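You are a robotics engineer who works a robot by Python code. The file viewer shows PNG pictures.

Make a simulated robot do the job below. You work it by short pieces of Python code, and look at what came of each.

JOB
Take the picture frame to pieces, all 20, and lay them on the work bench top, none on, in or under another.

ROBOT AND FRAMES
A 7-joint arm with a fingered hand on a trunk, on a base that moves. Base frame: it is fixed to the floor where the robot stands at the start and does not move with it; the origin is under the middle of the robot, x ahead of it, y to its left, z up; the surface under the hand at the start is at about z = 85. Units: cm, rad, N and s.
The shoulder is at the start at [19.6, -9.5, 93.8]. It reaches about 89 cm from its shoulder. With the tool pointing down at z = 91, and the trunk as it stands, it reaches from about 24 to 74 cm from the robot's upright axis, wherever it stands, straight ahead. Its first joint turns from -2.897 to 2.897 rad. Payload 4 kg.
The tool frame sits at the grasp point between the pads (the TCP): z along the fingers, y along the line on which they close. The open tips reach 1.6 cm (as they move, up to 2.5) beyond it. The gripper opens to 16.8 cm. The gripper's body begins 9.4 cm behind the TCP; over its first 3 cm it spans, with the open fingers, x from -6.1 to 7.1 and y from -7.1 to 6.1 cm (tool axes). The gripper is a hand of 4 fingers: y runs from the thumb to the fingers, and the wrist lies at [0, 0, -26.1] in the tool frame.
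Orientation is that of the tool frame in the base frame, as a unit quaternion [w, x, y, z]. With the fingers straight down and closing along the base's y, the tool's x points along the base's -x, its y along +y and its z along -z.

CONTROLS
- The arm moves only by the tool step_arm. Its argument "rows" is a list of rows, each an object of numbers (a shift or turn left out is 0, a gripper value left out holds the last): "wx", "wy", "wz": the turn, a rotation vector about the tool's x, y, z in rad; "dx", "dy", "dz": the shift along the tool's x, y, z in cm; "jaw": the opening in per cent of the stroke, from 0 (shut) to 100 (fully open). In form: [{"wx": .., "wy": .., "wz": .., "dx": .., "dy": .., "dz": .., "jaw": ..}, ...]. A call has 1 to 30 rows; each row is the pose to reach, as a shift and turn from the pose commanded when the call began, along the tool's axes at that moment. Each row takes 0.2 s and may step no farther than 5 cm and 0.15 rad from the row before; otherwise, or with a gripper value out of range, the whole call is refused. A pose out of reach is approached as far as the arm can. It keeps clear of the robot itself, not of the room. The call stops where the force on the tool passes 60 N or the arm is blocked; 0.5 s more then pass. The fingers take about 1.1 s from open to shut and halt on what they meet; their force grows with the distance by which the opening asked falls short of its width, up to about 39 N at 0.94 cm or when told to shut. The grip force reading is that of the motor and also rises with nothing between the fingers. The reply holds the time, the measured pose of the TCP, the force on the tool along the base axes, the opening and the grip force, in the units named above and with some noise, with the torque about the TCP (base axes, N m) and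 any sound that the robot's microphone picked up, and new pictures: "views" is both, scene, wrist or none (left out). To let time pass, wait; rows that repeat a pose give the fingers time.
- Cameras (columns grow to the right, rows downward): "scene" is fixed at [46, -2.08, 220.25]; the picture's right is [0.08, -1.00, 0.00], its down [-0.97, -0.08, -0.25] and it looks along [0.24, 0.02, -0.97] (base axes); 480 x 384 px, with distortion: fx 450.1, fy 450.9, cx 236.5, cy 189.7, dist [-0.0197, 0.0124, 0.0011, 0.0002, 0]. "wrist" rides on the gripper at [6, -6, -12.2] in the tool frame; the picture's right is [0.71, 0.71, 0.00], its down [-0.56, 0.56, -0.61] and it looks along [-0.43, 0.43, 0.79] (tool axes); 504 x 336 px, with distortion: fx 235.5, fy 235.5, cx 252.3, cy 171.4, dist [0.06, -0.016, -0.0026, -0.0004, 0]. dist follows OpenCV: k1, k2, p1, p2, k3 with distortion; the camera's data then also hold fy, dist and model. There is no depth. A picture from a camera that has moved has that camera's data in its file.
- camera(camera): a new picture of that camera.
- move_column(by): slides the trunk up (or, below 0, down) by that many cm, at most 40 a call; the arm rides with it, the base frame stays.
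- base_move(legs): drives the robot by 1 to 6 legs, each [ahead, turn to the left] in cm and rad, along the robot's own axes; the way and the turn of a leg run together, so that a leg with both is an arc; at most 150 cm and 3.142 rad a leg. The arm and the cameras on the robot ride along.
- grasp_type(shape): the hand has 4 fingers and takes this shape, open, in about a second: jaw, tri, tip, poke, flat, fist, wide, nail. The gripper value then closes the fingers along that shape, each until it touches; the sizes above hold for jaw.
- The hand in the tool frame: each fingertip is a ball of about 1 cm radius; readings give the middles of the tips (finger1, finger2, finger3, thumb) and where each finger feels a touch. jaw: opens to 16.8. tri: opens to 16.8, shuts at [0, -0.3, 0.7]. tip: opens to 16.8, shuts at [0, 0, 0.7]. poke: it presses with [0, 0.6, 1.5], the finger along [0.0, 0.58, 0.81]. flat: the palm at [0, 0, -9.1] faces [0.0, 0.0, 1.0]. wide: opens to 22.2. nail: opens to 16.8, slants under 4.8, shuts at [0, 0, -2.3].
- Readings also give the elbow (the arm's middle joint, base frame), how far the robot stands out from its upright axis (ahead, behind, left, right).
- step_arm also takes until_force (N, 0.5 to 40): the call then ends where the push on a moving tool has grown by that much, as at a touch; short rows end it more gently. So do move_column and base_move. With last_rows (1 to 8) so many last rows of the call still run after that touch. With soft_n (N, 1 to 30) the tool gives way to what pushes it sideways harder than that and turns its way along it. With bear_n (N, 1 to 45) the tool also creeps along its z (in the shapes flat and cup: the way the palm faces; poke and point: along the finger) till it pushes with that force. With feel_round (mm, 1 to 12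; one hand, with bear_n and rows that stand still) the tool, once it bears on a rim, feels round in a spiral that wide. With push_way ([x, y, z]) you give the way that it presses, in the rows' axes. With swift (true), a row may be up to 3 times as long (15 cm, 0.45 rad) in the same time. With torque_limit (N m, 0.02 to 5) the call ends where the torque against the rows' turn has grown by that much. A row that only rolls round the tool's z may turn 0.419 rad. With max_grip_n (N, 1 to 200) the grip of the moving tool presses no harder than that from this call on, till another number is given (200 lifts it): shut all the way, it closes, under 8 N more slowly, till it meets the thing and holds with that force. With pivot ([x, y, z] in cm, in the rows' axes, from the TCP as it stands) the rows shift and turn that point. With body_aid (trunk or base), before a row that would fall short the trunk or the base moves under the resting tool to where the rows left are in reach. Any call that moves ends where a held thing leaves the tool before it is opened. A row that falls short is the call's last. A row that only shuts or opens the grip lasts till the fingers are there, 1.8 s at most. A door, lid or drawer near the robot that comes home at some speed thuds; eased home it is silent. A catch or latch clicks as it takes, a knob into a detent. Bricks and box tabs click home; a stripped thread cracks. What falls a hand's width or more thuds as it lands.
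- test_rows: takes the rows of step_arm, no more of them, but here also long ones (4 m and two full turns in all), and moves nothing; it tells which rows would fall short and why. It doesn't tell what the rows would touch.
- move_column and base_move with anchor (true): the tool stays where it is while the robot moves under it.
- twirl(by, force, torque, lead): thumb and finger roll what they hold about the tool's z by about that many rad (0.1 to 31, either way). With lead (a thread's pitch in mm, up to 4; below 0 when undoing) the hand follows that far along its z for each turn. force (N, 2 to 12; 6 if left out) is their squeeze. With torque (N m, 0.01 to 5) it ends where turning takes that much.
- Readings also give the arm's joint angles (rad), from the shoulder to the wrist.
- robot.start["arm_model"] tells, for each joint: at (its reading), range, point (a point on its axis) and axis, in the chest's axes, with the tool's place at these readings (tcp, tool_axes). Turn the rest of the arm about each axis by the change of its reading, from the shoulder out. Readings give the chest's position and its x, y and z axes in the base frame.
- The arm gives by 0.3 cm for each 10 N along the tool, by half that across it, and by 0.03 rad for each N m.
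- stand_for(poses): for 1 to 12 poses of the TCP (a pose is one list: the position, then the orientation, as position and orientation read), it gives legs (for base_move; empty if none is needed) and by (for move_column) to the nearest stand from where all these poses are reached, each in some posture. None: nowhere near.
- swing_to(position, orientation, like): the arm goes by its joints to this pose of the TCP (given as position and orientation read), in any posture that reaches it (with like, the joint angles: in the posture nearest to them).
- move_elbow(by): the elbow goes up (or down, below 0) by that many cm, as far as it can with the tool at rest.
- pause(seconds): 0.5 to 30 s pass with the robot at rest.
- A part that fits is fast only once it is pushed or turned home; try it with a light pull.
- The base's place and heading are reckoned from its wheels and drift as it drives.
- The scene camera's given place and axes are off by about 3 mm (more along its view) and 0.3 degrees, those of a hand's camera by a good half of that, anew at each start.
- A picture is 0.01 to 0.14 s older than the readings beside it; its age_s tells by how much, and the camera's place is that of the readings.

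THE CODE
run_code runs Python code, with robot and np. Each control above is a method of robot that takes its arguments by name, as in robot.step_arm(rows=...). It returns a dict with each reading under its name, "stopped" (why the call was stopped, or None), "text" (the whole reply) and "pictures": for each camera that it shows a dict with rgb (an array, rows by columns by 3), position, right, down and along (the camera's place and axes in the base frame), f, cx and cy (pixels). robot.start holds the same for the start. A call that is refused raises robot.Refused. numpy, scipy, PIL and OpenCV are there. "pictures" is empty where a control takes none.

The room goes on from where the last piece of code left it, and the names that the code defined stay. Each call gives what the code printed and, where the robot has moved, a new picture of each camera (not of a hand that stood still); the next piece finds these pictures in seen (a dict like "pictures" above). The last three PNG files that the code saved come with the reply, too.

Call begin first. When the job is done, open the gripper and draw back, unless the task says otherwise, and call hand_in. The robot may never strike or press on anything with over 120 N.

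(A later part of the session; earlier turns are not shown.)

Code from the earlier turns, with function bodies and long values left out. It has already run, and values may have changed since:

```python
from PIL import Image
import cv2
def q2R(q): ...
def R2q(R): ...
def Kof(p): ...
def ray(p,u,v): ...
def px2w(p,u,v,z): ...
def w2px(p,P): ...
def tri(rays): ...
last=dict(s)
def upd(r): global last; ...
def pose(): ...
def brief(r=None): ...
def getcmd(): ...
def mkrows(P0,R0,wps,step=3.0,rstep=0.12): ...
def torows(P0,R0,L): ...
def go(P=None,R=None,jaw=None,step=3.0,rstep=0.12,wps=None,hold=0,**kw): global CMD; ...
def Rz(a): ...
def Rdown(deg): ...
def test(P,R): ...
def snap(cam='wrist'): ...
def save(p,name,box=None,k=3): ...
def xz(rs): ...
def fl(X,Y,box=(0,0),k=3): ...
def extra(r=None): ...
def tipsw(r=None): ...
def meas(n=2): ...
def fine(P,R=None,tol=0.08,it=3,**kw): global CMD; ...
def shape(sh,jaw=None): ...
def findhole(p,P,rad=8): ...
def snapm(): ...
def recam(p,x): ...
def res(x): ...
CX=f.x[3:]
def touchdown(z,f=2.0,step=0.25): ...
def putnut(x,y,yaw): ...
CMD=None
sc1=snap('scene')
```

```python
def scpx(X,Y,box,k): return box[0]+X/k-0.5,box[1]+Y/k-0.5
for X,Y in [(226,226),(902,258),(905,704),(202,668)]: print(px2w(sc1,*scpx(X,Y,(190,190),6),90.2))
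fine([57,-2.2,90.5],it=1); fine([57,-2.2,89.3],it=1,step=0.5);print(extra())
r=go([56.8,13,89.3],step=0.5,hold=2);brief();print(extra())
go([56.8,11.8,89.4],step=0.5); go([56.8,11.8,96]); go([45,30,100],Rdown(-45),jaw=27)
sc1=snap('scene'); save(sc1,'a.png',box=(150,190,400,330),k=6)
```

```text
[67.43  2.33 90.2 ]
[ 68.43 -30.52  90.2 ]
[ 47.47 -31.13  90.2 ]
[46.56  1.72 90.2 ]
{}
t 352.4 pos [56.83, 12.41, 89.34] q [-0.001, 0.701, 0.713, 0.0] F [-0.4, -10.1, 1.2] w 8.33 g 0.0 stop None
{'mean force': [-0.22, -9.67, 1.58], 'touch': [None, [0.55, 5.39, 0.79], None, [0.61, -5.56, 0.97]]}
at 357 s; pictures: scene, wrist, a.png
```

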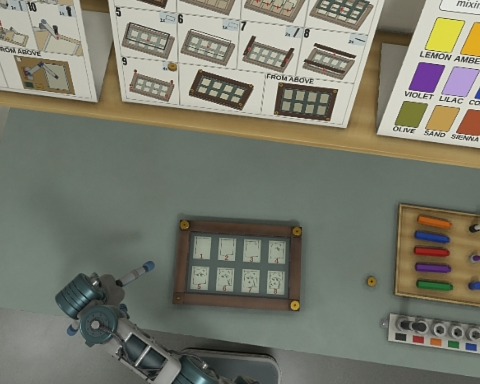

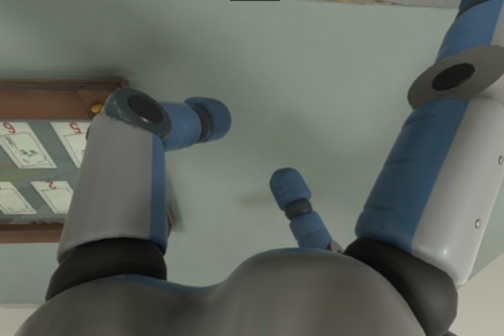

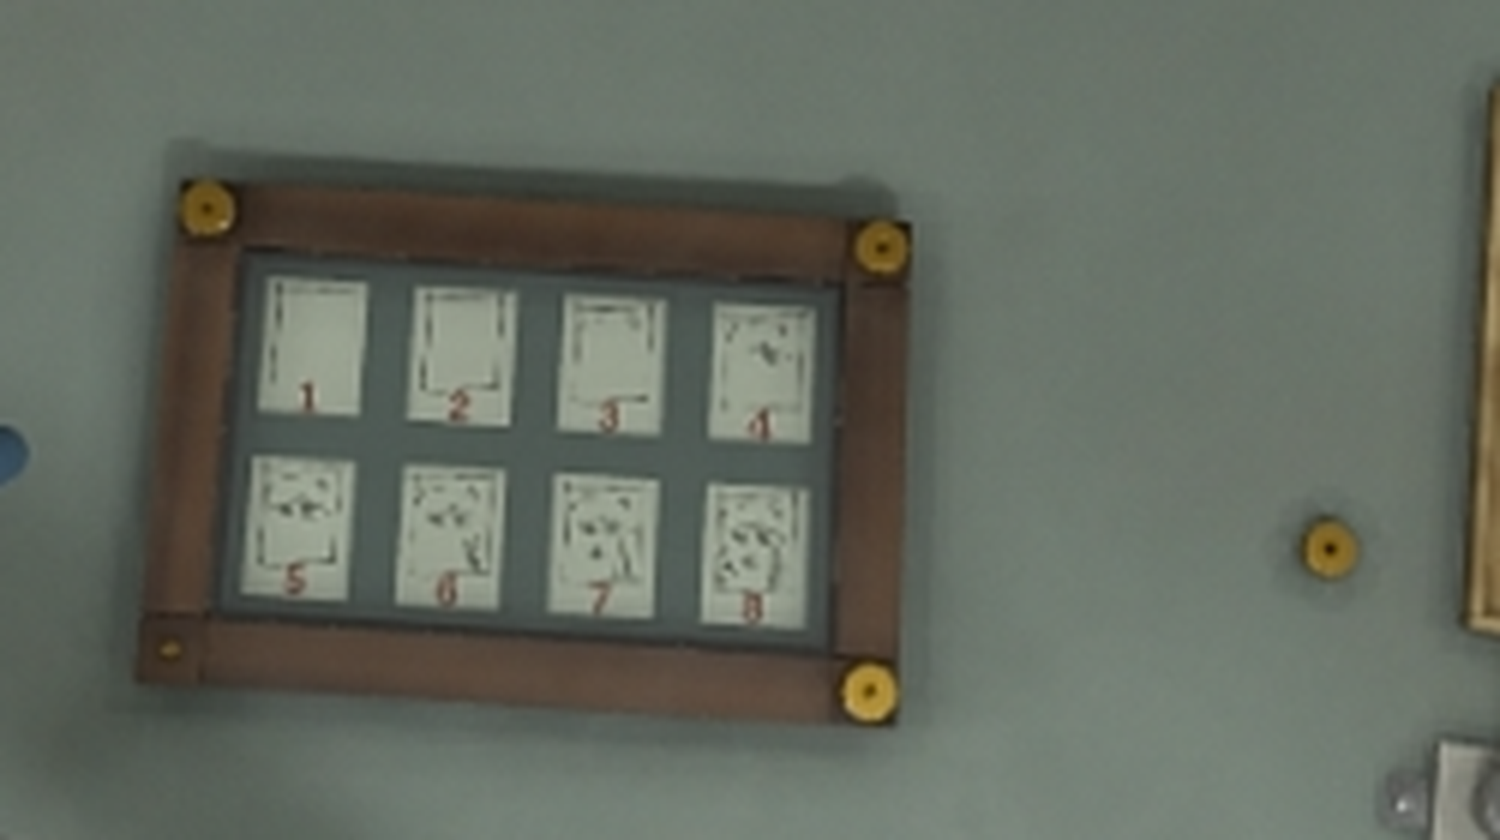

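```python
NUT={}
for n,(X,Y) in dict(FL=(207,208),FR=(882,247),NR=(869,692),NL=(170,650)).items():
    NUT[n]=px2w(sc1,*scpx(X,Y,(150,190),6),90.2)+[-0.15,0.1,0.1]; print(n,NUT[n])
def locnut(N,yaws=(0,-90)):
    est=[]
    for yaw in yaws:
        go([N[0],N[1],93.5],Rdown(yaw),jaw=27,rstep=0.14)
        p=snapm(); h=findhole(p,N); 
        est.append(ray(recam(p,CX),*h)); print(px2w(recam(p,CX),*h,90.35))
    P,e=tri(est); print('tri',P,e)
    return np.mean([o+d*(90.35-o[2])/d[2] for o,d in est],0)
def undo(N,yaw):
    global CMD
    fine([N[0],N[1],92],Rdown(yaw),it=1)
    fine([N[0],N[1],90.65],step=0.5)
    r=go(jaw=0,hold=2,max_grip_n=15);brief();print(extra(),last['joint angles'])
    assert 1.8<r['gripper_width']<2.6
    r=upd(robot.twirl(by=-31,force=10,lead=-1.0)); CMD=None; brief(); print(extra())
    return r
go([48,-10,98],Rdown(0))
N=locnut(NUT['NR']); NUT['NR']=N
r=undo(N,-45)
```

```text
FL [67.18 15.1  90.3 ]
FR [ 67.83 -17.8   90.3 ]
NR [ 46.87 -18.15  90.3 ]
NL [46.22 14.61 90.3 ]
[ 46.72 -18.66  90.35]
[ 46.63 -18.67  90.35]
tri [ 46.67 -18.67  90.36] [0.04181207043856379, 0.04181207043857138]
t 380.7 pos [46.67, -18.63, 90.57] q [-0.001, 0.378, 0.926, -0.002] F [-2.3, -0.5, 0.0] w 2.86 g 14.4 stop None
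{'mean force': [-2.22, 0.61, 0.02], 'touch': [None, [-0.47, 2.8, 1.89], None, [0.13, -2.17, 1.69]]} [1.328, -1.264, 0.222, 1.766, 0.005, 1.157, -0.866]
Traceback (most recent call last):
  File "code38", line 23, in <module>
    r=undo(N,-45)
  File "code38", line 18, in undo
    assert 1.8<r['gripper_width']<2.6
           ^^^^^^^^^^^^^^^^^^^^^^^^^^
AssertionError
at 381 s; pictures: scene, wrist
```

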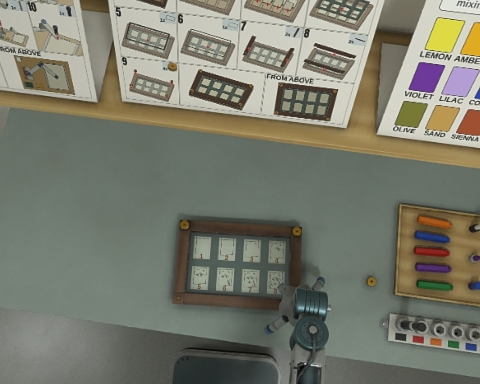

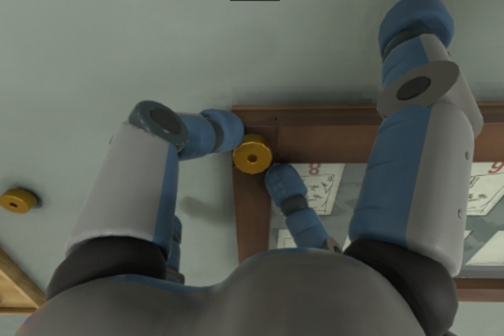

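```python
def undo(N,yaw):
    global CMD
    go(jaw=24,hold=1)
    fine([N[0],N[1],92],Rdown(yaw),it=1)
    fine([N[0],N[1],90.8],step=0.5)
    r=go(jaw=0,hold=2,max_grip_n=15);brief();print(extra(),last['joint angles'])
    assert 1.8<r['gripper_width']<2.6
    r=upd(robot.twirl(by=-31,force=10,lead=-1.0)); CMD=None; brief(); print(extra())
    return r
r=undo(N,-45)
```

```text
t 394.0 pos [46.6, -18.88, 90.65] q [0.003, 0.382, 0.924, -0.001] F [-1.0, -0.8, -0.2] w 2.01 g 14.7 stop None
{'mean force': [-0.3, -0.24, 0.21], 'touch': [None, [-0.03, 1.32, 0.57], None, [0.03, -1.14, 0.66]]} [1.326, -1.257, 0.208, 1.778, 0.005, 1.15, -0.86]
t 466.1 pos [46.7, -18.56, 91.14] q [-0.001, -0.47, 0.883, 0.007] F [-0.8, -0.1, -0.1] w 2.84 g 0.0 stop None
{'mean force': [-0.06, 0.06, -0.27], 'fingers rolled': -17.453, 'strokes': 7}
at 466 s; pictures: scene, wrist
```

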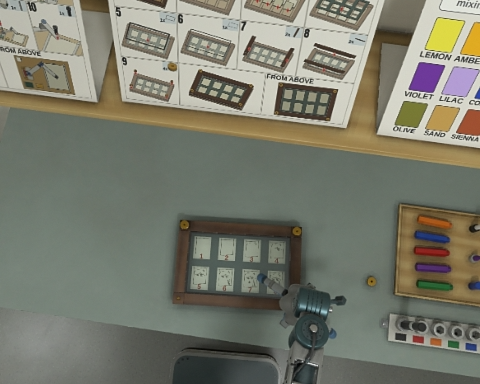

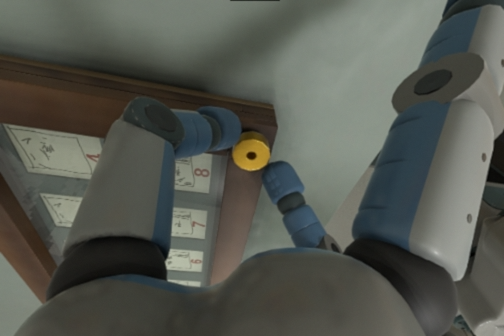

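```python
r=upd(robot.twirl(by=-17,force=10,lead=-1.0)); CMD=None; brief(); print(extra())
```

```text
t 509.4 pos [46.78, -18.59, 91.66] q [-0.004, -0.474, 0.88, 0.007] F [-0.4, -0.2, -0.5] w 2.13 g 9.9 stop it has come off its thread and is still held
{'touch': [None, [0.04, 1.35, 0.59], None, [0.01, -1.24, 0.6]], 'fingers rolled': -9.425, 'strokes': 4}
at 509 s; pictures: scene, wrist
```

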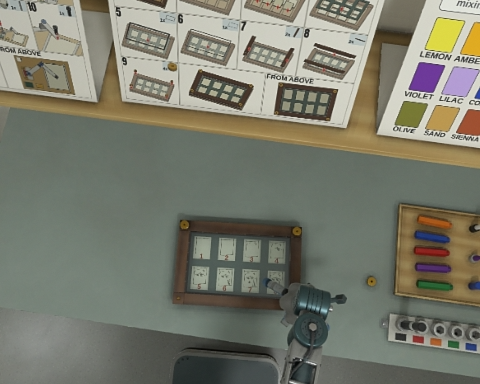

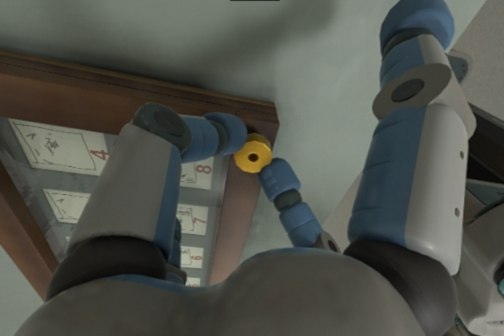

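```python
def liftnut():
    P,R=pose()
    r=go(P+[0,0,2],step=0.3,until_force=4)
    assert not r['stopped']
    r=go(P+[0,0,5],step=1);brief()
    assert 1.8<r['gripper_width']<2.6
liftnut()
go([52,-25,97],Rdown(-15)); go([59.5,-40.5,94],Rdown(-15)); print(last['joint angles'])
putnut(59.5,-40.5,-15)
N=locnut(NUT['FR']-[0.15,0.4,0]); NUT['FR']=N
r=undo(N,-45)
```

```text
t 512.2 pos [46.85, -18.75, 96.79] q [-0.004, -0.474, 0.88, 0.007] F [-0.3, -0.5, -0.2] w 2.14 g 15.4 stop None
[0.71, -0.084, 0.874, 0.62, -0.005, 1.651, -1.93]
t 521.7 pos [59.3, -40.47, 86.6] q [-0.001, 0.129, 0.992, 0.001] F [0.7, 0.5, 0.4] w 2.14 g 15.3 stop None
[None, [0.02, 1.28, 0.62], None, [-0.02, -1.21, 0.61]]
t 525.5 pos [59.22, -40.6, 96.95] q [0.0, 0.13, 0.992, -0.001] F [0.9, 0.5, -0.7] w 3.35 g 0.1 stop None
[ 67.58 -18.18  90.35]
[ 67.6  -18.06  90.35]
tri [ 67.65 -18.12  90.2 ] [0.010086302771212167, 0.010086302771192109]
t 544.4 pos [67.47, -18.06, 90.86] q [-0.001, 0.383, 0.924, 0.0] F [-1.0, -1.2, 0.4] w 1.87 g 15.5 stop None
{'mean force': [-0.87, -0.63, 0.04], 'touch': [None, [-0.01, 1.24, 0.63], None, [0.04, -1.25, 0.7]]} [0.894, -0.761, 0.916, 0.653, -0.23, 1.576, -0.689]
t 617.3 pos [67.68, -18.24, 91.05] q [-0.004, 0.798, -0.602, -0.006] F [-0.1, -0.3, 0.4] w 2.66 g 0.0 stop None
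{'mean force': [-0.17, 0.45, -0.52], 'fingers rolled': -18.326, 'strokes': 7}
at 617 s; pictures: scene, wrist
```

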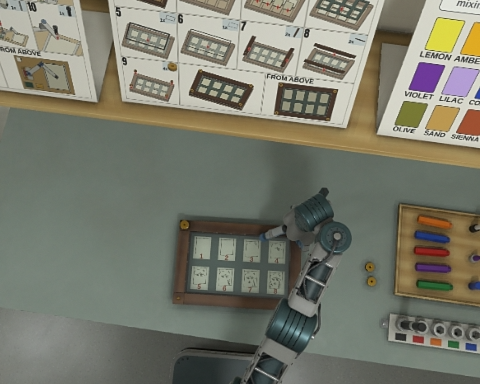

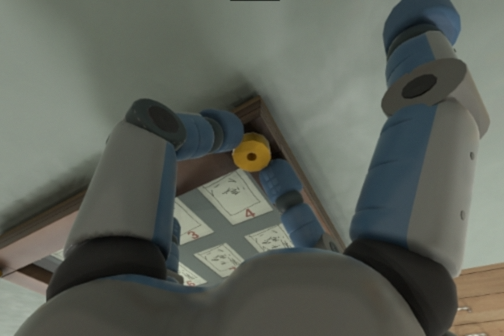

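```python
r=upd(robot.twirl(by=-17,force=10,lead=-1.0)); CMD=None; brief(); print(extra())
if r['stopped'] and 'come off' in r['stopped']:
    liftnut()
    go([60,-25,97],Rdown(20)); go([57.3,-35.5,94],Rdown(0)); print(last['joint angles'])
    putnut(57.3,-35.5,0)
    go([60,0,98],Rdown(0))
    N=locnut(NUT['FL']-[0.15,0.3,0]); NUT['FL']=N
    r=undo(N,-45)
```

```text
t 659.9 pos [67.56, -18.22, 91.65] q [-0.003, 0.746, -0.666, -0.007] F [0.4, -0.5, 0.5] w 2.14 g 9.7 stop it has come off its thread and is still held
{'touch': [None, [0.04, 1.24, 0.61], None, [-0.01, -1.15, 0.66]], 'fingers rolled': -9.25, 'strokes': 4}
t 662.4 pos [67.34, -18.31, 94.06] q [-0.003, 0.746, -0.665, -0.007] F [-0.2, -0.4, -0.8] w 2.24 g 15.3 stop None
[0.178, 0.709, 0.874, 0.695, -1.047, 1.573, -1.419]
STOPPED: stopped in row 12: the force on the tool changed by as much as was asked; the commanded pose now lies on the row's line, as far along as the tool got
t 672.2 pos [56.97, -35.36, 86.88] q [0.0, 0.0, 1.0, -0.001] F [0.2, -0.2, -0.4] w 2.23 g 15.3 stop stopped in row 12: the force on the tool changed by as much as was asked; the commanded pose now lies on the row's line, as far along as the tool got
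[None, [-0.01, 1.03, 0.55], None, [0.06, -1.33, 0.61]]
t 675.9 pos [57.37, -35.35, 96.65] q [0.0, 0.0, 1.0, -0.001] F [0.0, 0.4, -0.5] w 3.36 g 0.1 stop None
[66.98 14.76 90.35]
[66.96 14.63 90.35]
tri [66.91 14.69 90.51] [0.010403097504394661, 0.010403097504402813]
t 697.5 pos [66.92, 14.77, 90.56] q [-0.001, 0.381, 0.925, 0.003] F [1.1, 1.5, 0.6] w 2.61 g 15.3 stop None
{'mean force': [1.02, 0.46, -0.06], 'touch': [None, [0.01, 1.11, 0.58], None, [-0.05, -1.29, 0.51]]} [-0.927, 0.96, 0.908, 0.674, -0.408, 1.557, -0.412]
Traceback (most recent call last):
  File "code42", line 9, in <module>
    r=undo(N,-45)
  File "code39", line 8, in undo
    assert 1.8<r['gripper_width']<2.6
           ^^^^^^^^^^^^^^^^^^^^^^^^^^
AssertionError
at 697 s; pictures: scene, wrist
```

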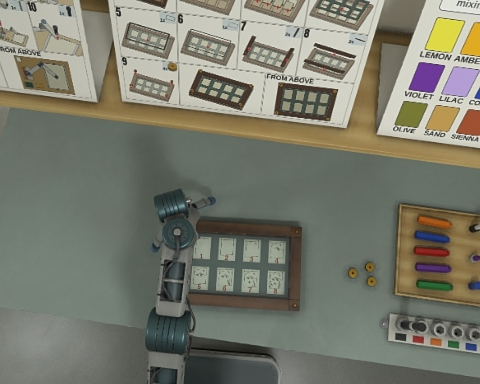

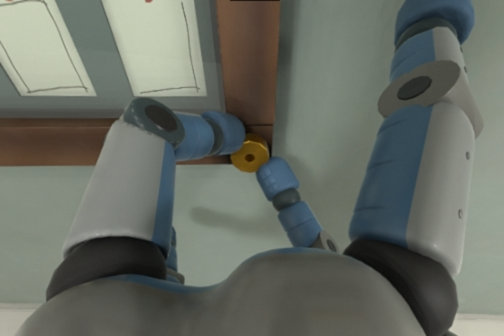

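```python
_go=go
def go(*a,**k):
    global CMD
    r=_go(*a,**k)
    if CMD is not None:
        e=np.array(r['position'])-CMD[0]
        if np.linalg.norm(e)>0.8: print('DEV',e,'F',r['force'],extra(r))
    return r
for i in range(2):
    r=upd(robot.twirl(by=-31 if i==0 else -17,force=10,lead=-1.0)); CMD=None; brief(); print(extra())
    if r['stopped']: break
if r['stopped'] and 'come off' in r['stopped']:
    liftnut()
    CMD=None
    go([58,5,98],Rdown(0)); go([52.5,-35,95],Rdown(0)); print(last['joint angles'])
    putnut(52.5,-35.3,0)
```

```text
t 760.9 pos [66.99, 14.72, 90.69] q [0.005, 0.957, -0.292, 0.005] F [0.3, 0.3, 0.8] w 3.62 g 0.0 stop None
{'mean force': [-0.34, 0.12, -0.13], 'fingers rolled': -15.882, 'strokes': 6}
t 804.0 pos [66.91, 14.7, 91.45] q [0.005, 0.957, -0.289, 0.002] F [-0.2, 0.1, -0.2] w 2.0 g 9.9 stop it has come off its thread and is still held
{'touch': [None, [0.03, 1.16, 0.65], None, [-0.06, -1.18, 0.67]], 'fingers rolled': -9.425, 'strokes': 4}
DEV [-0.3  -0.24 -1.11] F [0.6, 0.1, 0.0] {'touch': [None, [-0.05, 1.19, 0.71], None, [0.0, -1.17, 0.62]], 'out of reach, approached as far as the arm can': 'row 3 (row 3: joint 7 at its end (1 is at the shoulder); short by 1.1 cm and 0.0 rad)'}
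t 806.8 pos [66.61, 14.46, 95.34] q [0.004, 0.957, -0.289, 0.007] F [0.6, 0.1, 0.0] w 2.0 g 14.7 stop None
[1.155, -0.543, 0.724, 0.848, -1.182, 1.573, -1.004]
STOPPED: stopped in row 12: the force on the tool changed by as much as was asked; the commanded pose now lies on the row's line, as far along as the tool got
t 820.3 pos [52.54, -35.27, 86.7] q [-0.002, 0.0, 1.0, 0.003] F [-0.5, 0.3, 1.2] w 2.04 g 14.7 stop stopped in row 12: the force on the tool changed by as much as was asked; the commanded pose now lies on the row's line, as far along as the tool got
[None, [0.06, 1.23, 0.77], None, [0.02, -1.32, 0.68]]
t 824.2 pos [52.64, -35.4, 96.55] q [-0.001, -0.001, 1.0, 0.005] F [-0.3, -0.7, -1.0] w 3.38 g 0.1 stop None
at 824 s; pictures: scene, wrist
```

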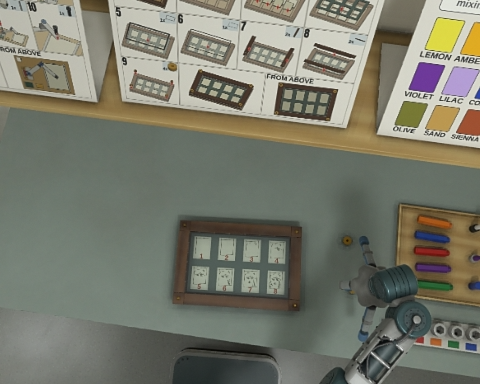

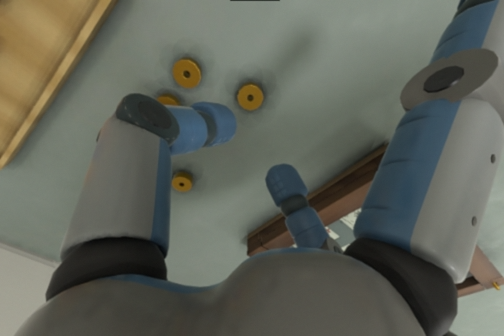

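```python
go([50,-30,100],Rdown(-45))
p=snapm(); save(p['rgb'][::-1,::-1],'a.png',k=3)
go([45,-5,102],Rdown(-45)); print(last['joint angles'],last['trunk travel left (down, up)'])
sc1=snap('scene'); save(sc1,'b.png',box=(150,190,400,330),k=6)
```

```text
[1.438, -1.613, 0.312, 1.25, -0.738, 1.581, 0.129] [-48.6, 10.4]
at 829 s; pictures: scene, wrist, a.png, b.png
```

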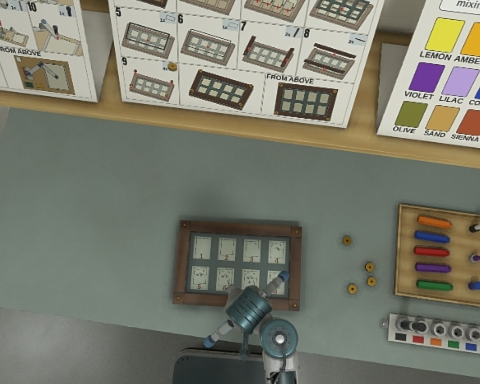

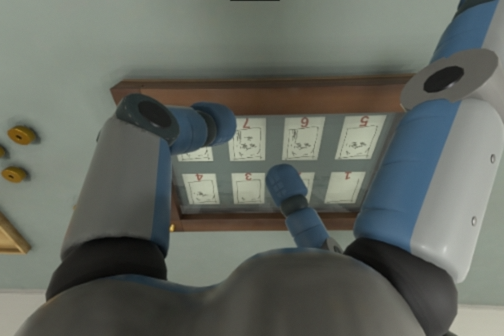

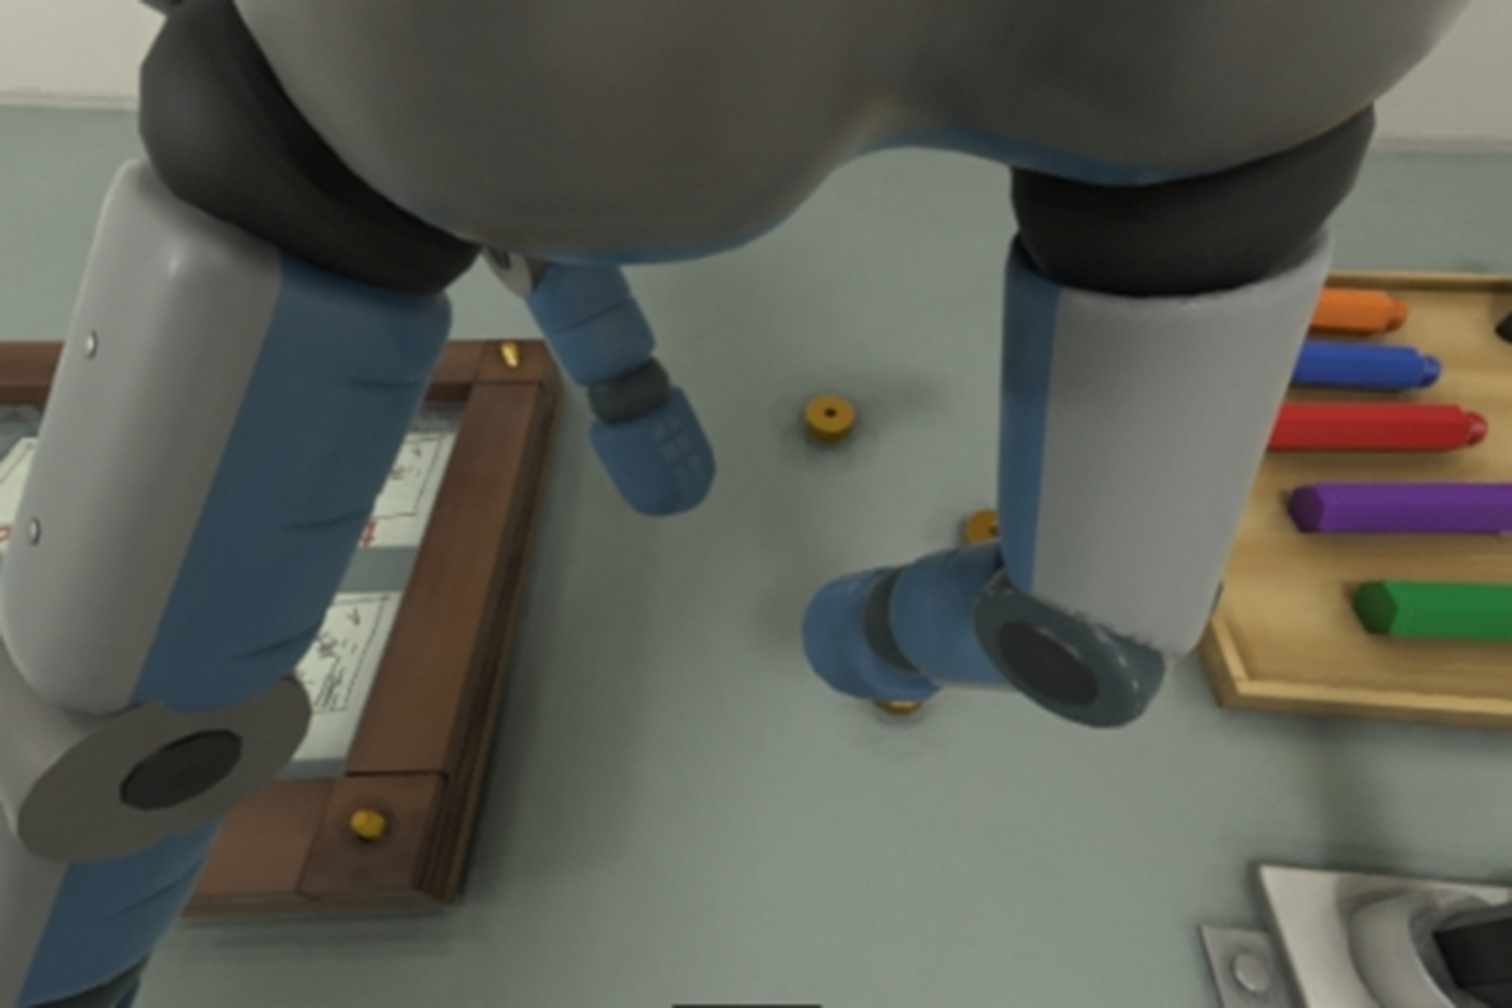

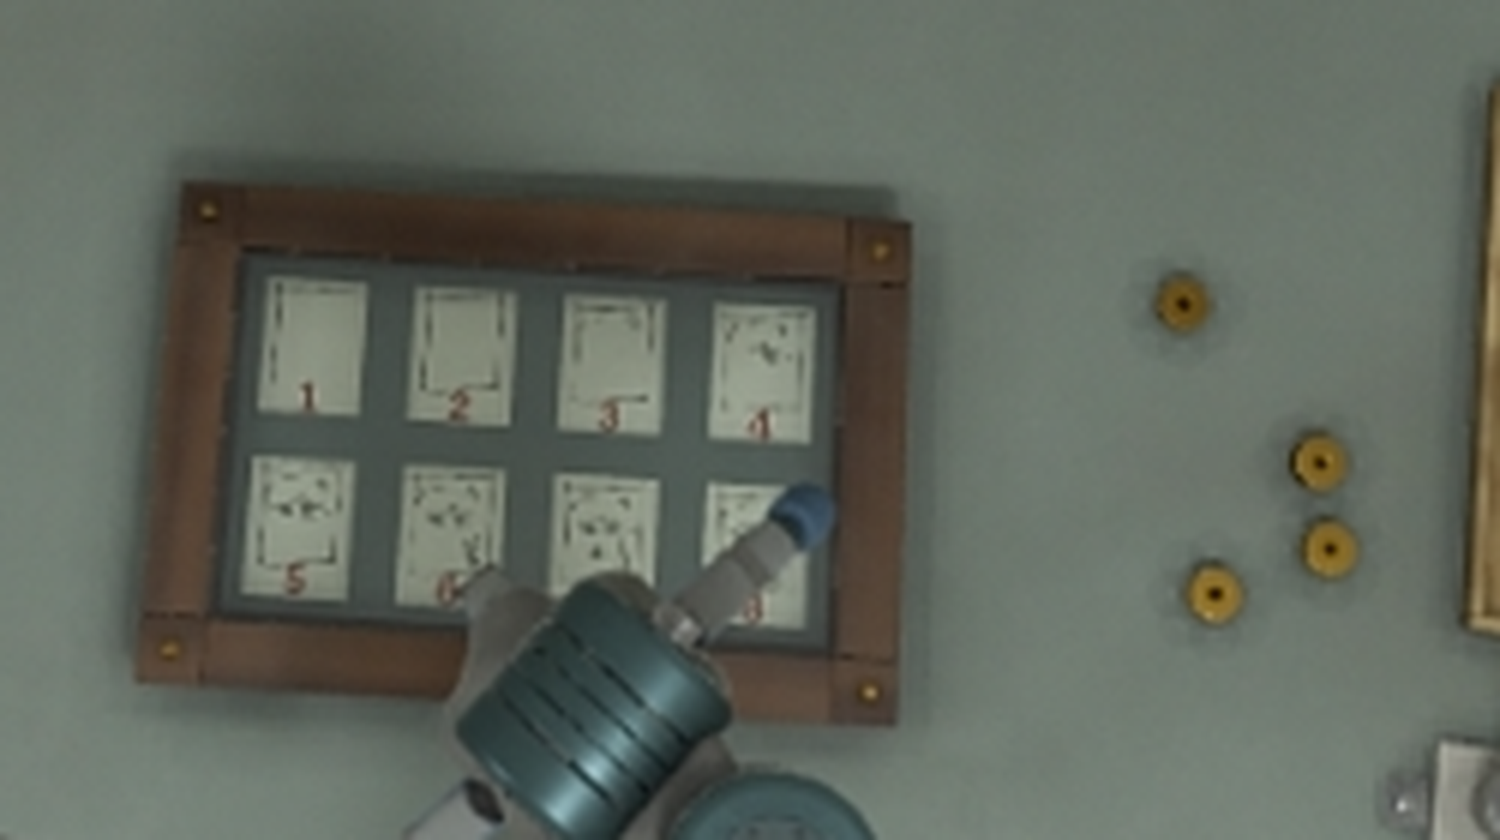

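```python
def home(P,R,like=None):
    global CMD
    P=np.array(P,float)
    if like is None:
        az=np.arctan2(P[1],P[0]-6); yaw=np.arctan2(-R[1,0],-R[0,0])
        like=[0.45-az,-0.6,0,1.6,0,1.5,float(np.clip(-1.4-yaw+az,-2.9,2.9))]
    r=upd(robot.swing_to(position=[float(x) for x in P],orientation=R2q(R),like=like)); CMD=None
    print('home',r['position'],r['joint angles'],r['trunk travel left (down, up)'],r['stopped'])
shape('jaw',42)
FA=1.3
home([46.35,-2.25,100],Rdown(FA-45))
fine([46.35,-2.25,92],Rdown(FA-45),it=1); print(tipsw())
p=snapm(); q=recam(p,CX)
a=p['rgb'].copy()
FC=np.array([56.83,-1.98])
def fw(u,v,z): # frame coords: u along depth, v along length
    c,s_=np.cos(np.radians(FA)),np.sin(np.radians(FA)); return np.array([FC[0]+c*u-s_*v,FC[1]+s_*u+c*v,z])
def overlay(p,pts,name,box=None,k=4,flip=True):
    q=recam(p,CX) if 'P' in p else p
    a=np.array(Image.fromarray(p['rgb']).resize((p['rgb'].shape[1]*k,p['rgb'].shape[0]*k),Image.LANCZOS))
    for P in pts:
        if (np.array(P)-q['position'])@q['along']<1: continue
        u,v=w2px(q,P)[0]
        if abs(u)<3000 and abs(v)<3000: cv2.circle(a,(int((u+.5)*k),int((v+.5)*k)),2,(255,0,255),-1)
    if flip and 'P' in p: a=a[::-1,::-1]
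    if box: a=a[box[1]*k:box[3]*k,box[0]*k:box[2]*k]
    Image.fromarray(np.ascontiguousarray(a)).save(name)
overlay(p,[fw(u,v,88.7) for u in (-12,-9) for v in range(-18,19)],'a.png',k=3)
```

```text
home [46.35, -2.23, 99.95] [0.565, -0.799, -0.199, 1.915, -0.033, 1.426, -0.541] [-48.6, 10.4] None
[[43.1   0.94 91.57]
 [49.47  1.03 91.55]
 [49.53 -5.33 91.61]
 [43.38 -5.35 91.54]]
at 838 s; pictures: scene, wrist, a.png
```

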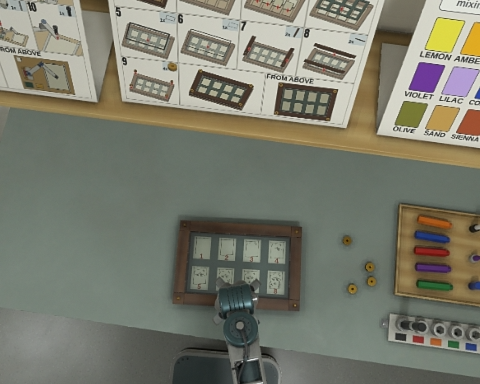

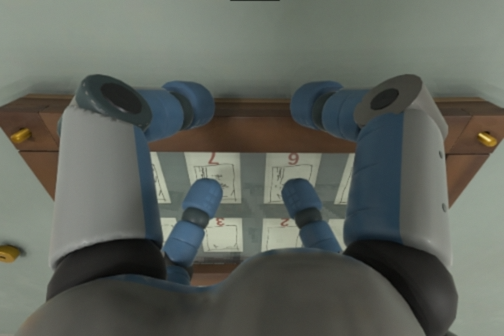

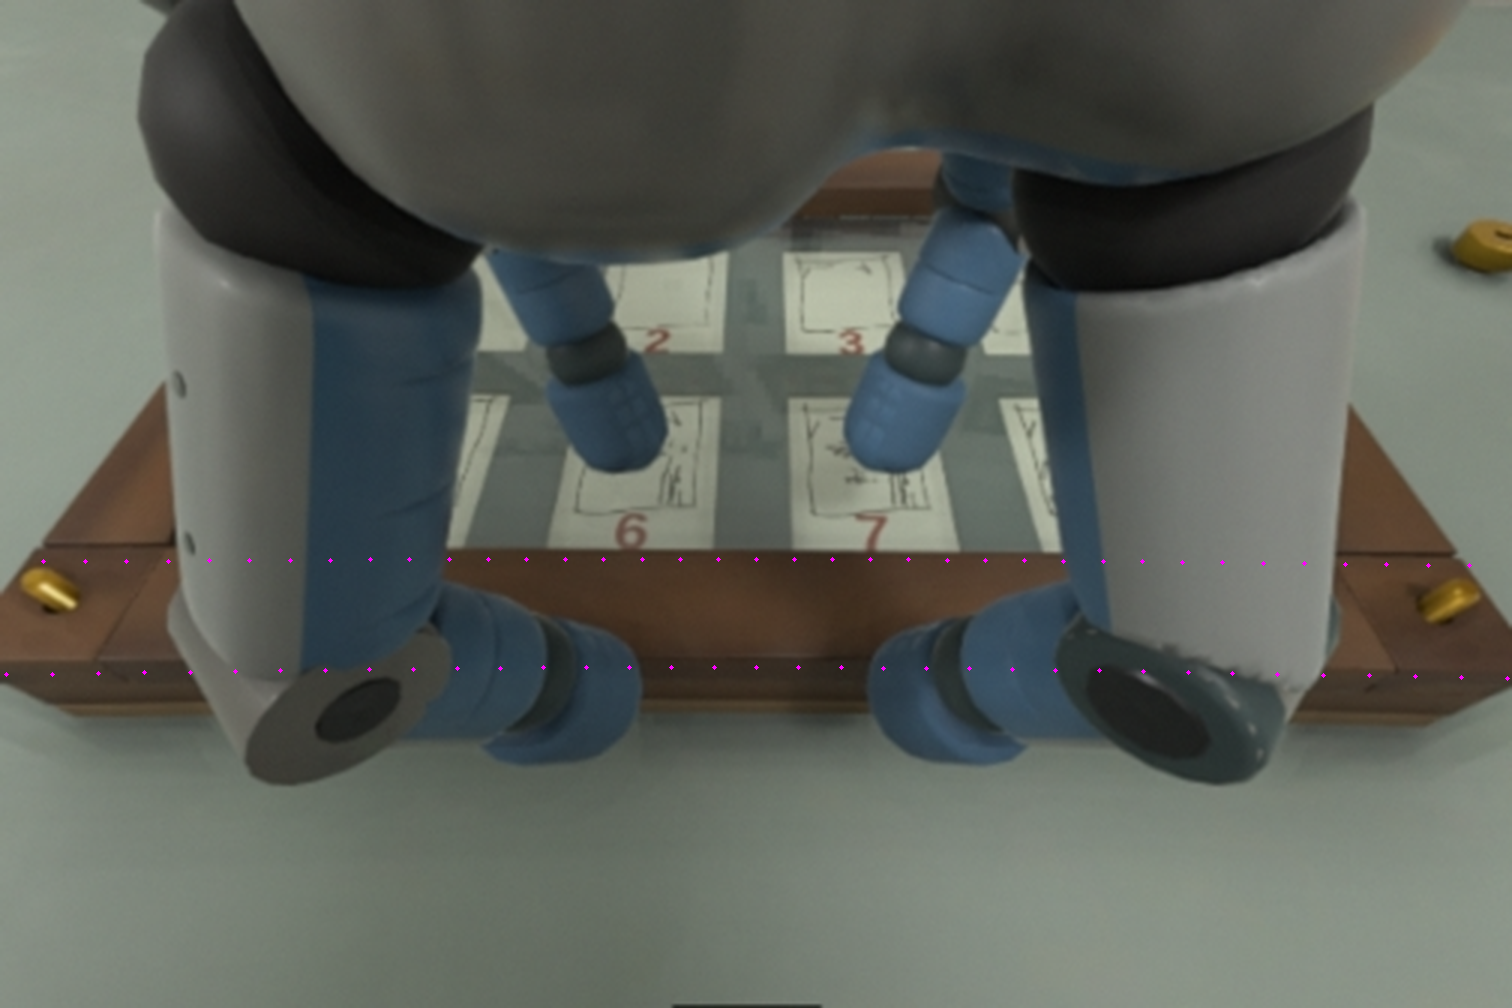

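```python
fine([46.5,-2.25,90.2],it=1,step=0.6)
r=touchdown(88.8,f=1.5,step=0.2);brief();print(extra(),tipsw())
P,R=meas(); z0=P[2]; print(P,extra())
CMD=None
fine([46.5,-2.25,z0+0.25],Rdown(FA-45),it=1)
r=go(jaw=0,hold=3,max_grip_n=20);brief();print(extra(),tipsw())
```

```text
STOPPED: stopped in row 7: the force on the tool changed by as much as was asked; the commanded pose now lies on the row's line, as far along as the tool got
t 842.7 pos [46.52, -2.25, 89.1] q [0.001, 0.372, 0.928, 0.001] F [-0.3, -0.1, 0.0] w 7.02 g 0.0 stop stopped in row 7: the force on the tool changed by as much as was asked; the commanded pose now lies on the row's line, as far along as the tool got
{'touch': [None, [0.17, 4.73, 1.72], [-4.68, -0.35, 1.7], None], 'stopped in row 7': "the force on the tool changed by as much as was asked; the commanded pose now lies on the row's line, as far along as the tool got"} [[43.28  0.86 88.41]
 [49.72  0.99 88.51]
 [49.74 -5.41 88.48]
 [43.57 -5.43 88.34]]
[46.52 -2.25 89.1 ] {'mean force': [0.06, -0.15, 0.66]}
t 847.0 pos [46.5, -2.23, 89.25] q [0.0, 0.372, 0.928, 0.001] F [0.7, 0.1, -0.3] w 5.01 g 20.3 stop None
{'mean force': [-0.16, 0.15, 0.1], 'touch': [[2.7, 0.39, 0.63], [0.39, 2.59, 0.57], [-2.49, -0.43, 0.48], [-0.55, -2.79, 0.55]]} [[44.22  0.02 88.64]
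 [48.69 -0.03 88.68]
 [48.68 -4.26 88.74]
 [44.25 -4.45 88.76]]
at 847 s; pictures: scene, wrist
```

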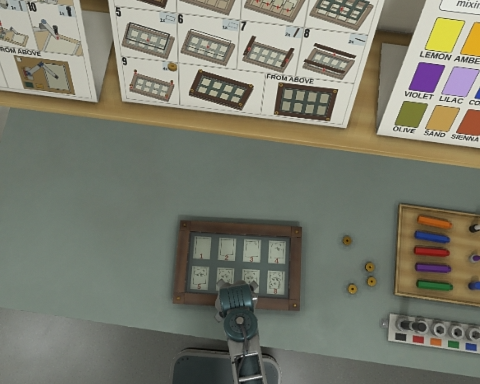

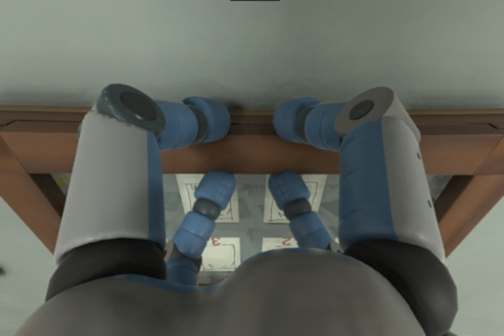

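```python
P,R=getcmd()
for dz in (0.6,1.5,3):
    r=go(P+[0,0,dz],step=0.2,until_force=6,hold=2);brief();print(extra(),r['wrist_torque'])
    if r['stopped']: break
```

```text
t 848.2 pos [46.54, -2.1, 89.88] q [0.001, 0.372, 0.928, 0.0] F [-1.0, 0.1, -1.4] w 5.01 g 19.7 stop None
{'mean force': [-0.25, -0.06, -0.59], 'touch': [[2.74, 0.39, 0.6], [0.37, 2.49, 0.63], [-2.5, -0.38, 0.45], [-0.47, -2.8, 0.53]]} [0.02, 0.0, 0.01]
t 850.1 pos [46.41, -2.32, 90.87] q [0.002, 0.373, 0.928, -0.001] F [-0.1, 2.8, -2.4] w 4.99 g 20.3 stop None
{'mean force': [-0.21, 3.23, -1.94], 'touch': [[2.71, 0.42, 0.55], [0.48, 2.58, 0.54], [-2.55, -0.4, 0.45], [-0.46, -2.77, 0.48]]} [-0.14, -0.01, -0.07]
t 852.6 pos [46.31, -2.34, 92.5] q [0.0, 0.372, 0.928, 0.001] F [0.5, -0.5, -0.8] w 4.98 g 19.5 stop None
{'mean force': [-0.22, 0.04, -0.6], 'touch': [[2.67, 0.37, 0.52], [0.45, 2.6, 0.54], [-2.5, -0.43, 0.46], [-0.54, -2.81, 0.52]]} [0.02, -0.05, 0.0]
at 853 s; pictures: scene, wrist
```

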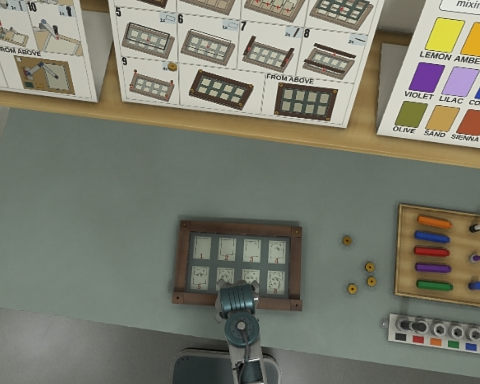

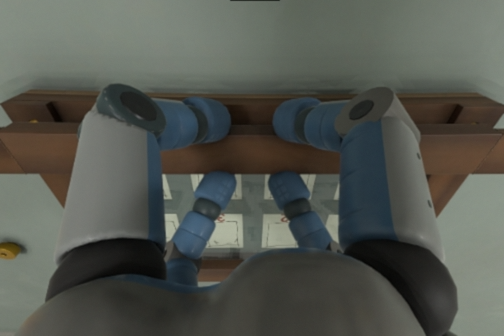

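```python
go([46.5,-2.3,97],step=1.5)
go([55,-12,97],Rdown(-135),rstep=0.08,step=2)
go([61,-29.3,95],Rdown(-135),step=2)
fine([61,-29.3,89],it=1,step=1.5)
r=touchdown(86.5,f=2,step=0.2);brief();print(extra())
```

```text
STOPPED: stopped in row 13: the force on the tool changed by as much as was asked; the commanded pose now lies on the row's line, as far along as the tool got
t 867.2 pos [60.82, -29.1, 86.78] q [-0.001, 0.923, 0.384, -0.001] F [-0.1, 0.2, -0.1] w 4.96 g 19.6 stop stopped in row 13: the force on the tool changed by as much as was asked; the commanded pose now lies on the row's line, as far along as the tool got
{'touch': [[2.75, 0.41, 0.6], [0.44, 2.47, 0.58], [-2.48, -0.34, 0.49], [-0.39, -2.72, 0.51]], 'stopped in row 13': "the force on the tool changed by as much as was asked; the commanded pose now lies on the row's line, as far along as the tool got"}
at 867 s; pictures: scene, wrist
```

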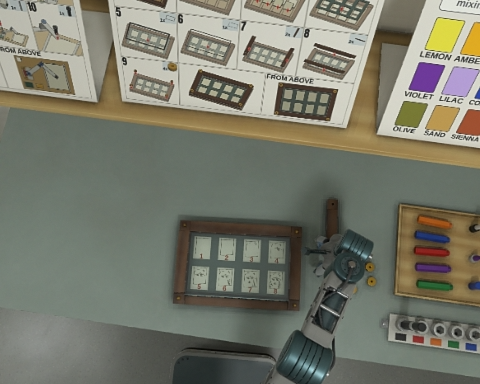

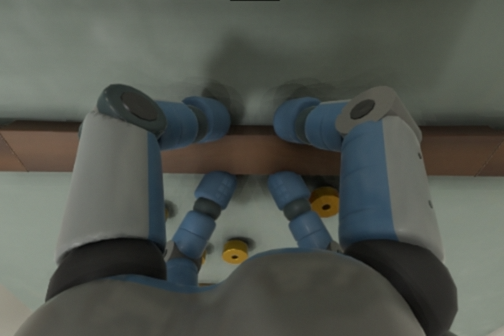

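```python
def release(j,up=9):
    global CMD
    go(jaw=j,hold=2); P,R=pose(); CMD=None
    go(P+[0,0,2.2],step=0.8); go(P+[0,0,up]); brief()
release(37)
go([62,-8,96],Rdown(FA-45),jaw=42)
C=fw(10.5,0,0)+[0.1,0,0]; print(C)
fine([C[0],C[1],91.5],Rdown(FA-45),it=1); print(last['joint angles'])
p=snapm();overlay(p,[fw(u,v,88.7) for u in (12,9) for v in range(-18,19)],'a.png',k=3)
```

```text
t 870.7 pos [60.86, -29.06, 95.89] q [-0.001, 0.923, 0.384, -0.001] F [0.5, -0.2, 0.3] w 6.19 g 0.1 stop None
[67.43 -1.74  0.  ]
[0.431, -0.532, 0.599, 1.175, -0.021, 1.37, -0.688]
at 878 s; pictures: scene, wrist, a.png
```

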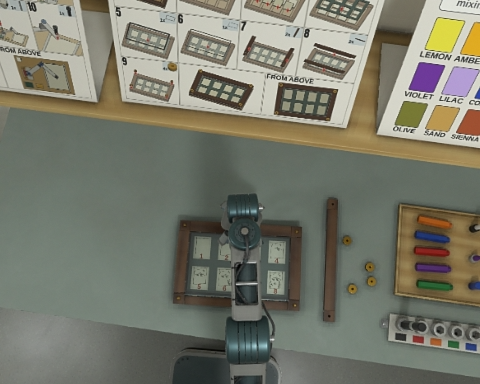

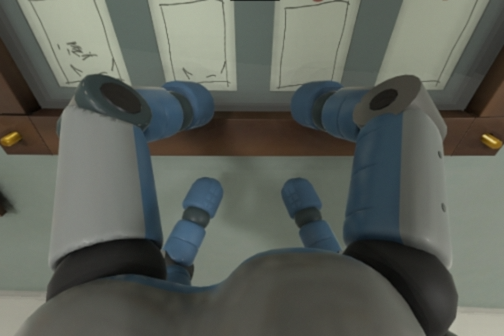

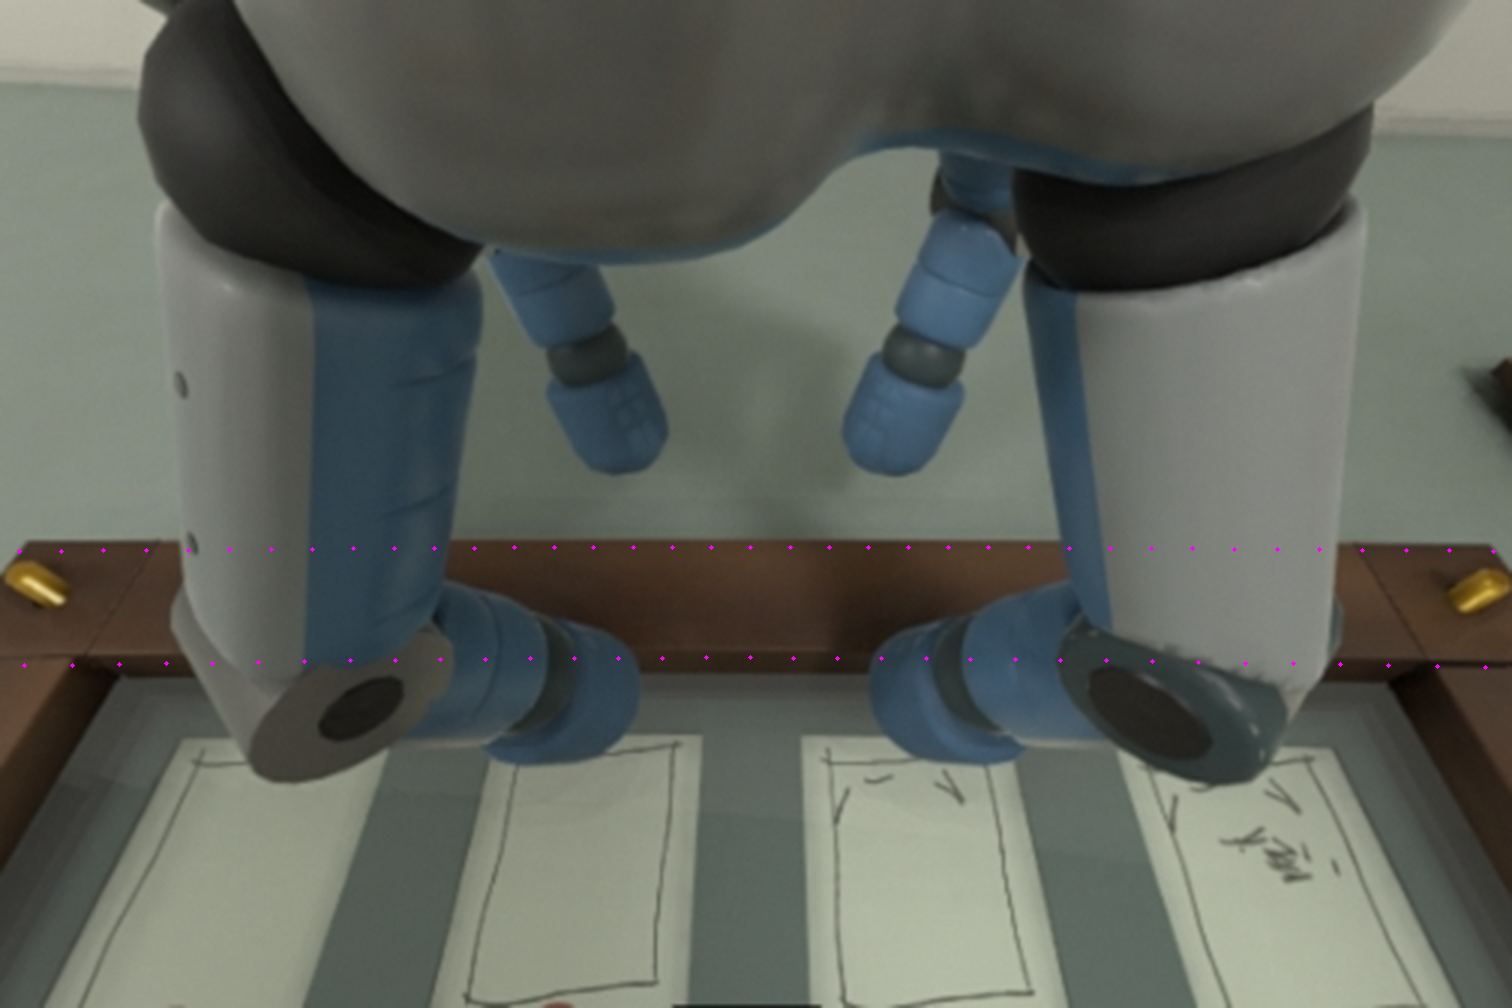

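```python
def takebar(x,y,yaw):
    global CMD
    fine([x,y,90.2],Rdown(yaw),it=1,step=0.6)
    r=touchdown(88.8,f=1.5,step=0.2);brief()
    P,R=meas(); z0=P[2]; print(P,extra())
    assert z0<89.4
    CMD=None
    fine([x,y,max(z0+0.2,89.25)],Rdown(yaw),it=1)
    r=go(jaw=0,hold=3,max_grip_n=20);brief();print(extra())
    assert all(t is not None for t in r['touch'])
    P,R=getcmd()
    for dz in (1.2,3.4):
        r=go(P+[0,0,dz],step=0.2,until_force=6,hold=2);brief();print(extra(),r['wrist_torque'])
        if r['stopped']: break
    return r
r=takebar(67.48,-1.74,FA-45)
print(test(np.array([75.5,-1.74,92.]),Rdown(FA-45))[:200]); print(test(np.array([74.5,-1.74,92.]),Rdown(FA-45))[:200])
```

```text
STOPPED: stopped in row 7: the force on the tool changed by as much as was asked; the commanded pose now lies on the row's line, as far along as the tool got
t 882.0 pos [67.55, -1.64, 89.22] q [0.003, 0.372, 0.928, -0.001] F [0.0, -1.0, 0.8] w 6.96 g 0.1 stop stopped in row 7: the force on the tool changed by as much as was asked; the commanded pose now lies on the row's line, as far along as the tool got
[67.55 -1.64 89.22] {'mean force': [0.13, 0.23, 0.39], 'touch': [[4.69, -0.15, 1.78], None, None, None]}
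t 886.7 pos [67.51, -1.68, 89.31] q [-0.002, 0.37, 0.929, -0.002] F [-0.4, 0.7, -0.6] w 4.81 g 20.0 stop None
{'mean force': [-0.33, -0.15, -0.16], 'touch': [[2.92, 0.4, 0.66], [0.56, 2.39, 0.57], [-2.39, -0.39, 0.7], [-0.47, -2.87, 0.44]]}
t 888.8 pos [67.56, -1.75, 90.44] q [0.0, 0.372, 0.928, -0.004] F [0.5, 0.0, -0.7] w 4.82 g 20.3 stop None
{'mean force': [0.02, 0.62, -1.06], 'touch': [[2.81, 0.43, 0.59], [0.42, 2.35, 0.59], [-2.35, -0.3, 0.53], [-0.43, -2.91, 0.47]]} [-0.06, 0.0, -0.02]
t 891.9 pos [67.77, -1.81, 92.72] q [0.0, 0.372, 0.928, -0.003] F [0.9, -0.8, -1.1] w 4.84 g 20.4 stop None
{'mean force': [0.01, -0.01, -0.99], 'touch': [[2.78, 0.39, 0.61], [0.42, 2.4, 0.58], [-2.42, -0.39, 0.64], [-0.44, -2.86, 0.48]]} [-0.02, -0.01, -0.04]
would fall short: row 1 (row 1: the arm can't take that pose from this posture; short by 0.8 cm and 0.0 rad; the last pose is in reach with the trunk moved by 5.0 cm; with body_aid the robot looks for
every row is in reach
fingertips at the last pose, as now bent (base frame): [[72.1, 0.4, 91.4], [76.5, 0.2, 91.3], [76.6, -3.8, 91.4], [72.2, -4.3, 91.5]]
at 892 s; pictures: scene, wrist
```

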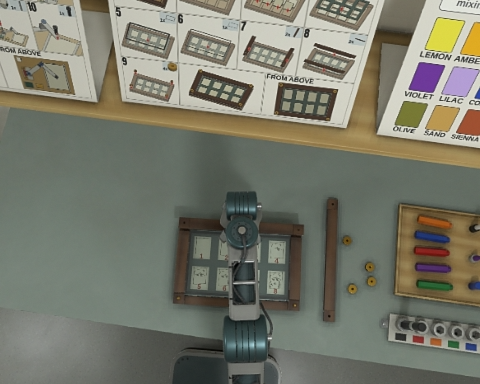

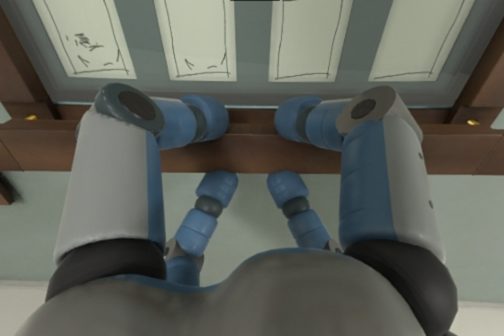

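```python
def putbar(x,y,yaw,z=93):
    go([x,y,z],Rdown(yaw),step=1.5,rstep=0.08)
    fine([x,y,88.5],it=1,step=1.2)
    r=touchdown(86.5,f=2,step=0.2);brief();print(extra())
    release(37,up=7)
go([67.6,-1.8,93.2]); putbar(74.5,-4,FA-45,93.2)
C=fw(0,-16.5,0)+[0.1,0,0]; print(C)
go([64,-10,95],Rdown(FA-45),jaw=42)
fine([C[0],C[1],91.5],Rdown(FA-45),it=1); print(last['joint angles'])
p=snapm();overlay(p,[fw(u,v,88.7) for v in (-18,-15) for u in range(-9,10)],'a.png',k=3)
```

```text
STOPPED: stopped in row 10: the force on the tool changed by as much as was asked; the commanded pose now lies on the row's line, as far along as the tool got
t 900.2 pos [74.4, -3.98, 86.8] q [-0.002, 0.371, 0.929, 0.0] F [-0.1, 0.6, -0.2] w 4.76 g 20.0 stop stopped in row 10: the force on the tool changed by as much as was asked; the commanded pose now lies on the row's line, as far along as the tool got
{'touch': [[2.75, 0.39, 0.52], [0.36, 2.42, 0.61], [-2.26, -0.37, 0.58], [-0.52, -2.92, 0.6]], 'stopped in row 10': "the force on the tool changed by as much as was asked; the commanded pose now lies on the row's line, as far along as the tool got"}
t 904.0 pos [74.15, -4.04, 93.57] q [-0.002, 0.371, 0.929, 0.002] F [0.2, -0.4, 0.2] w 6.17 g 0.1 stop None
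[ 57.3  -18.48   0.  ]
[0.29, 0.082, 0.251, 1.698, -0.01, 1.194, -1.175]
at 909 s; pictures: scene, wrist, a.png
```

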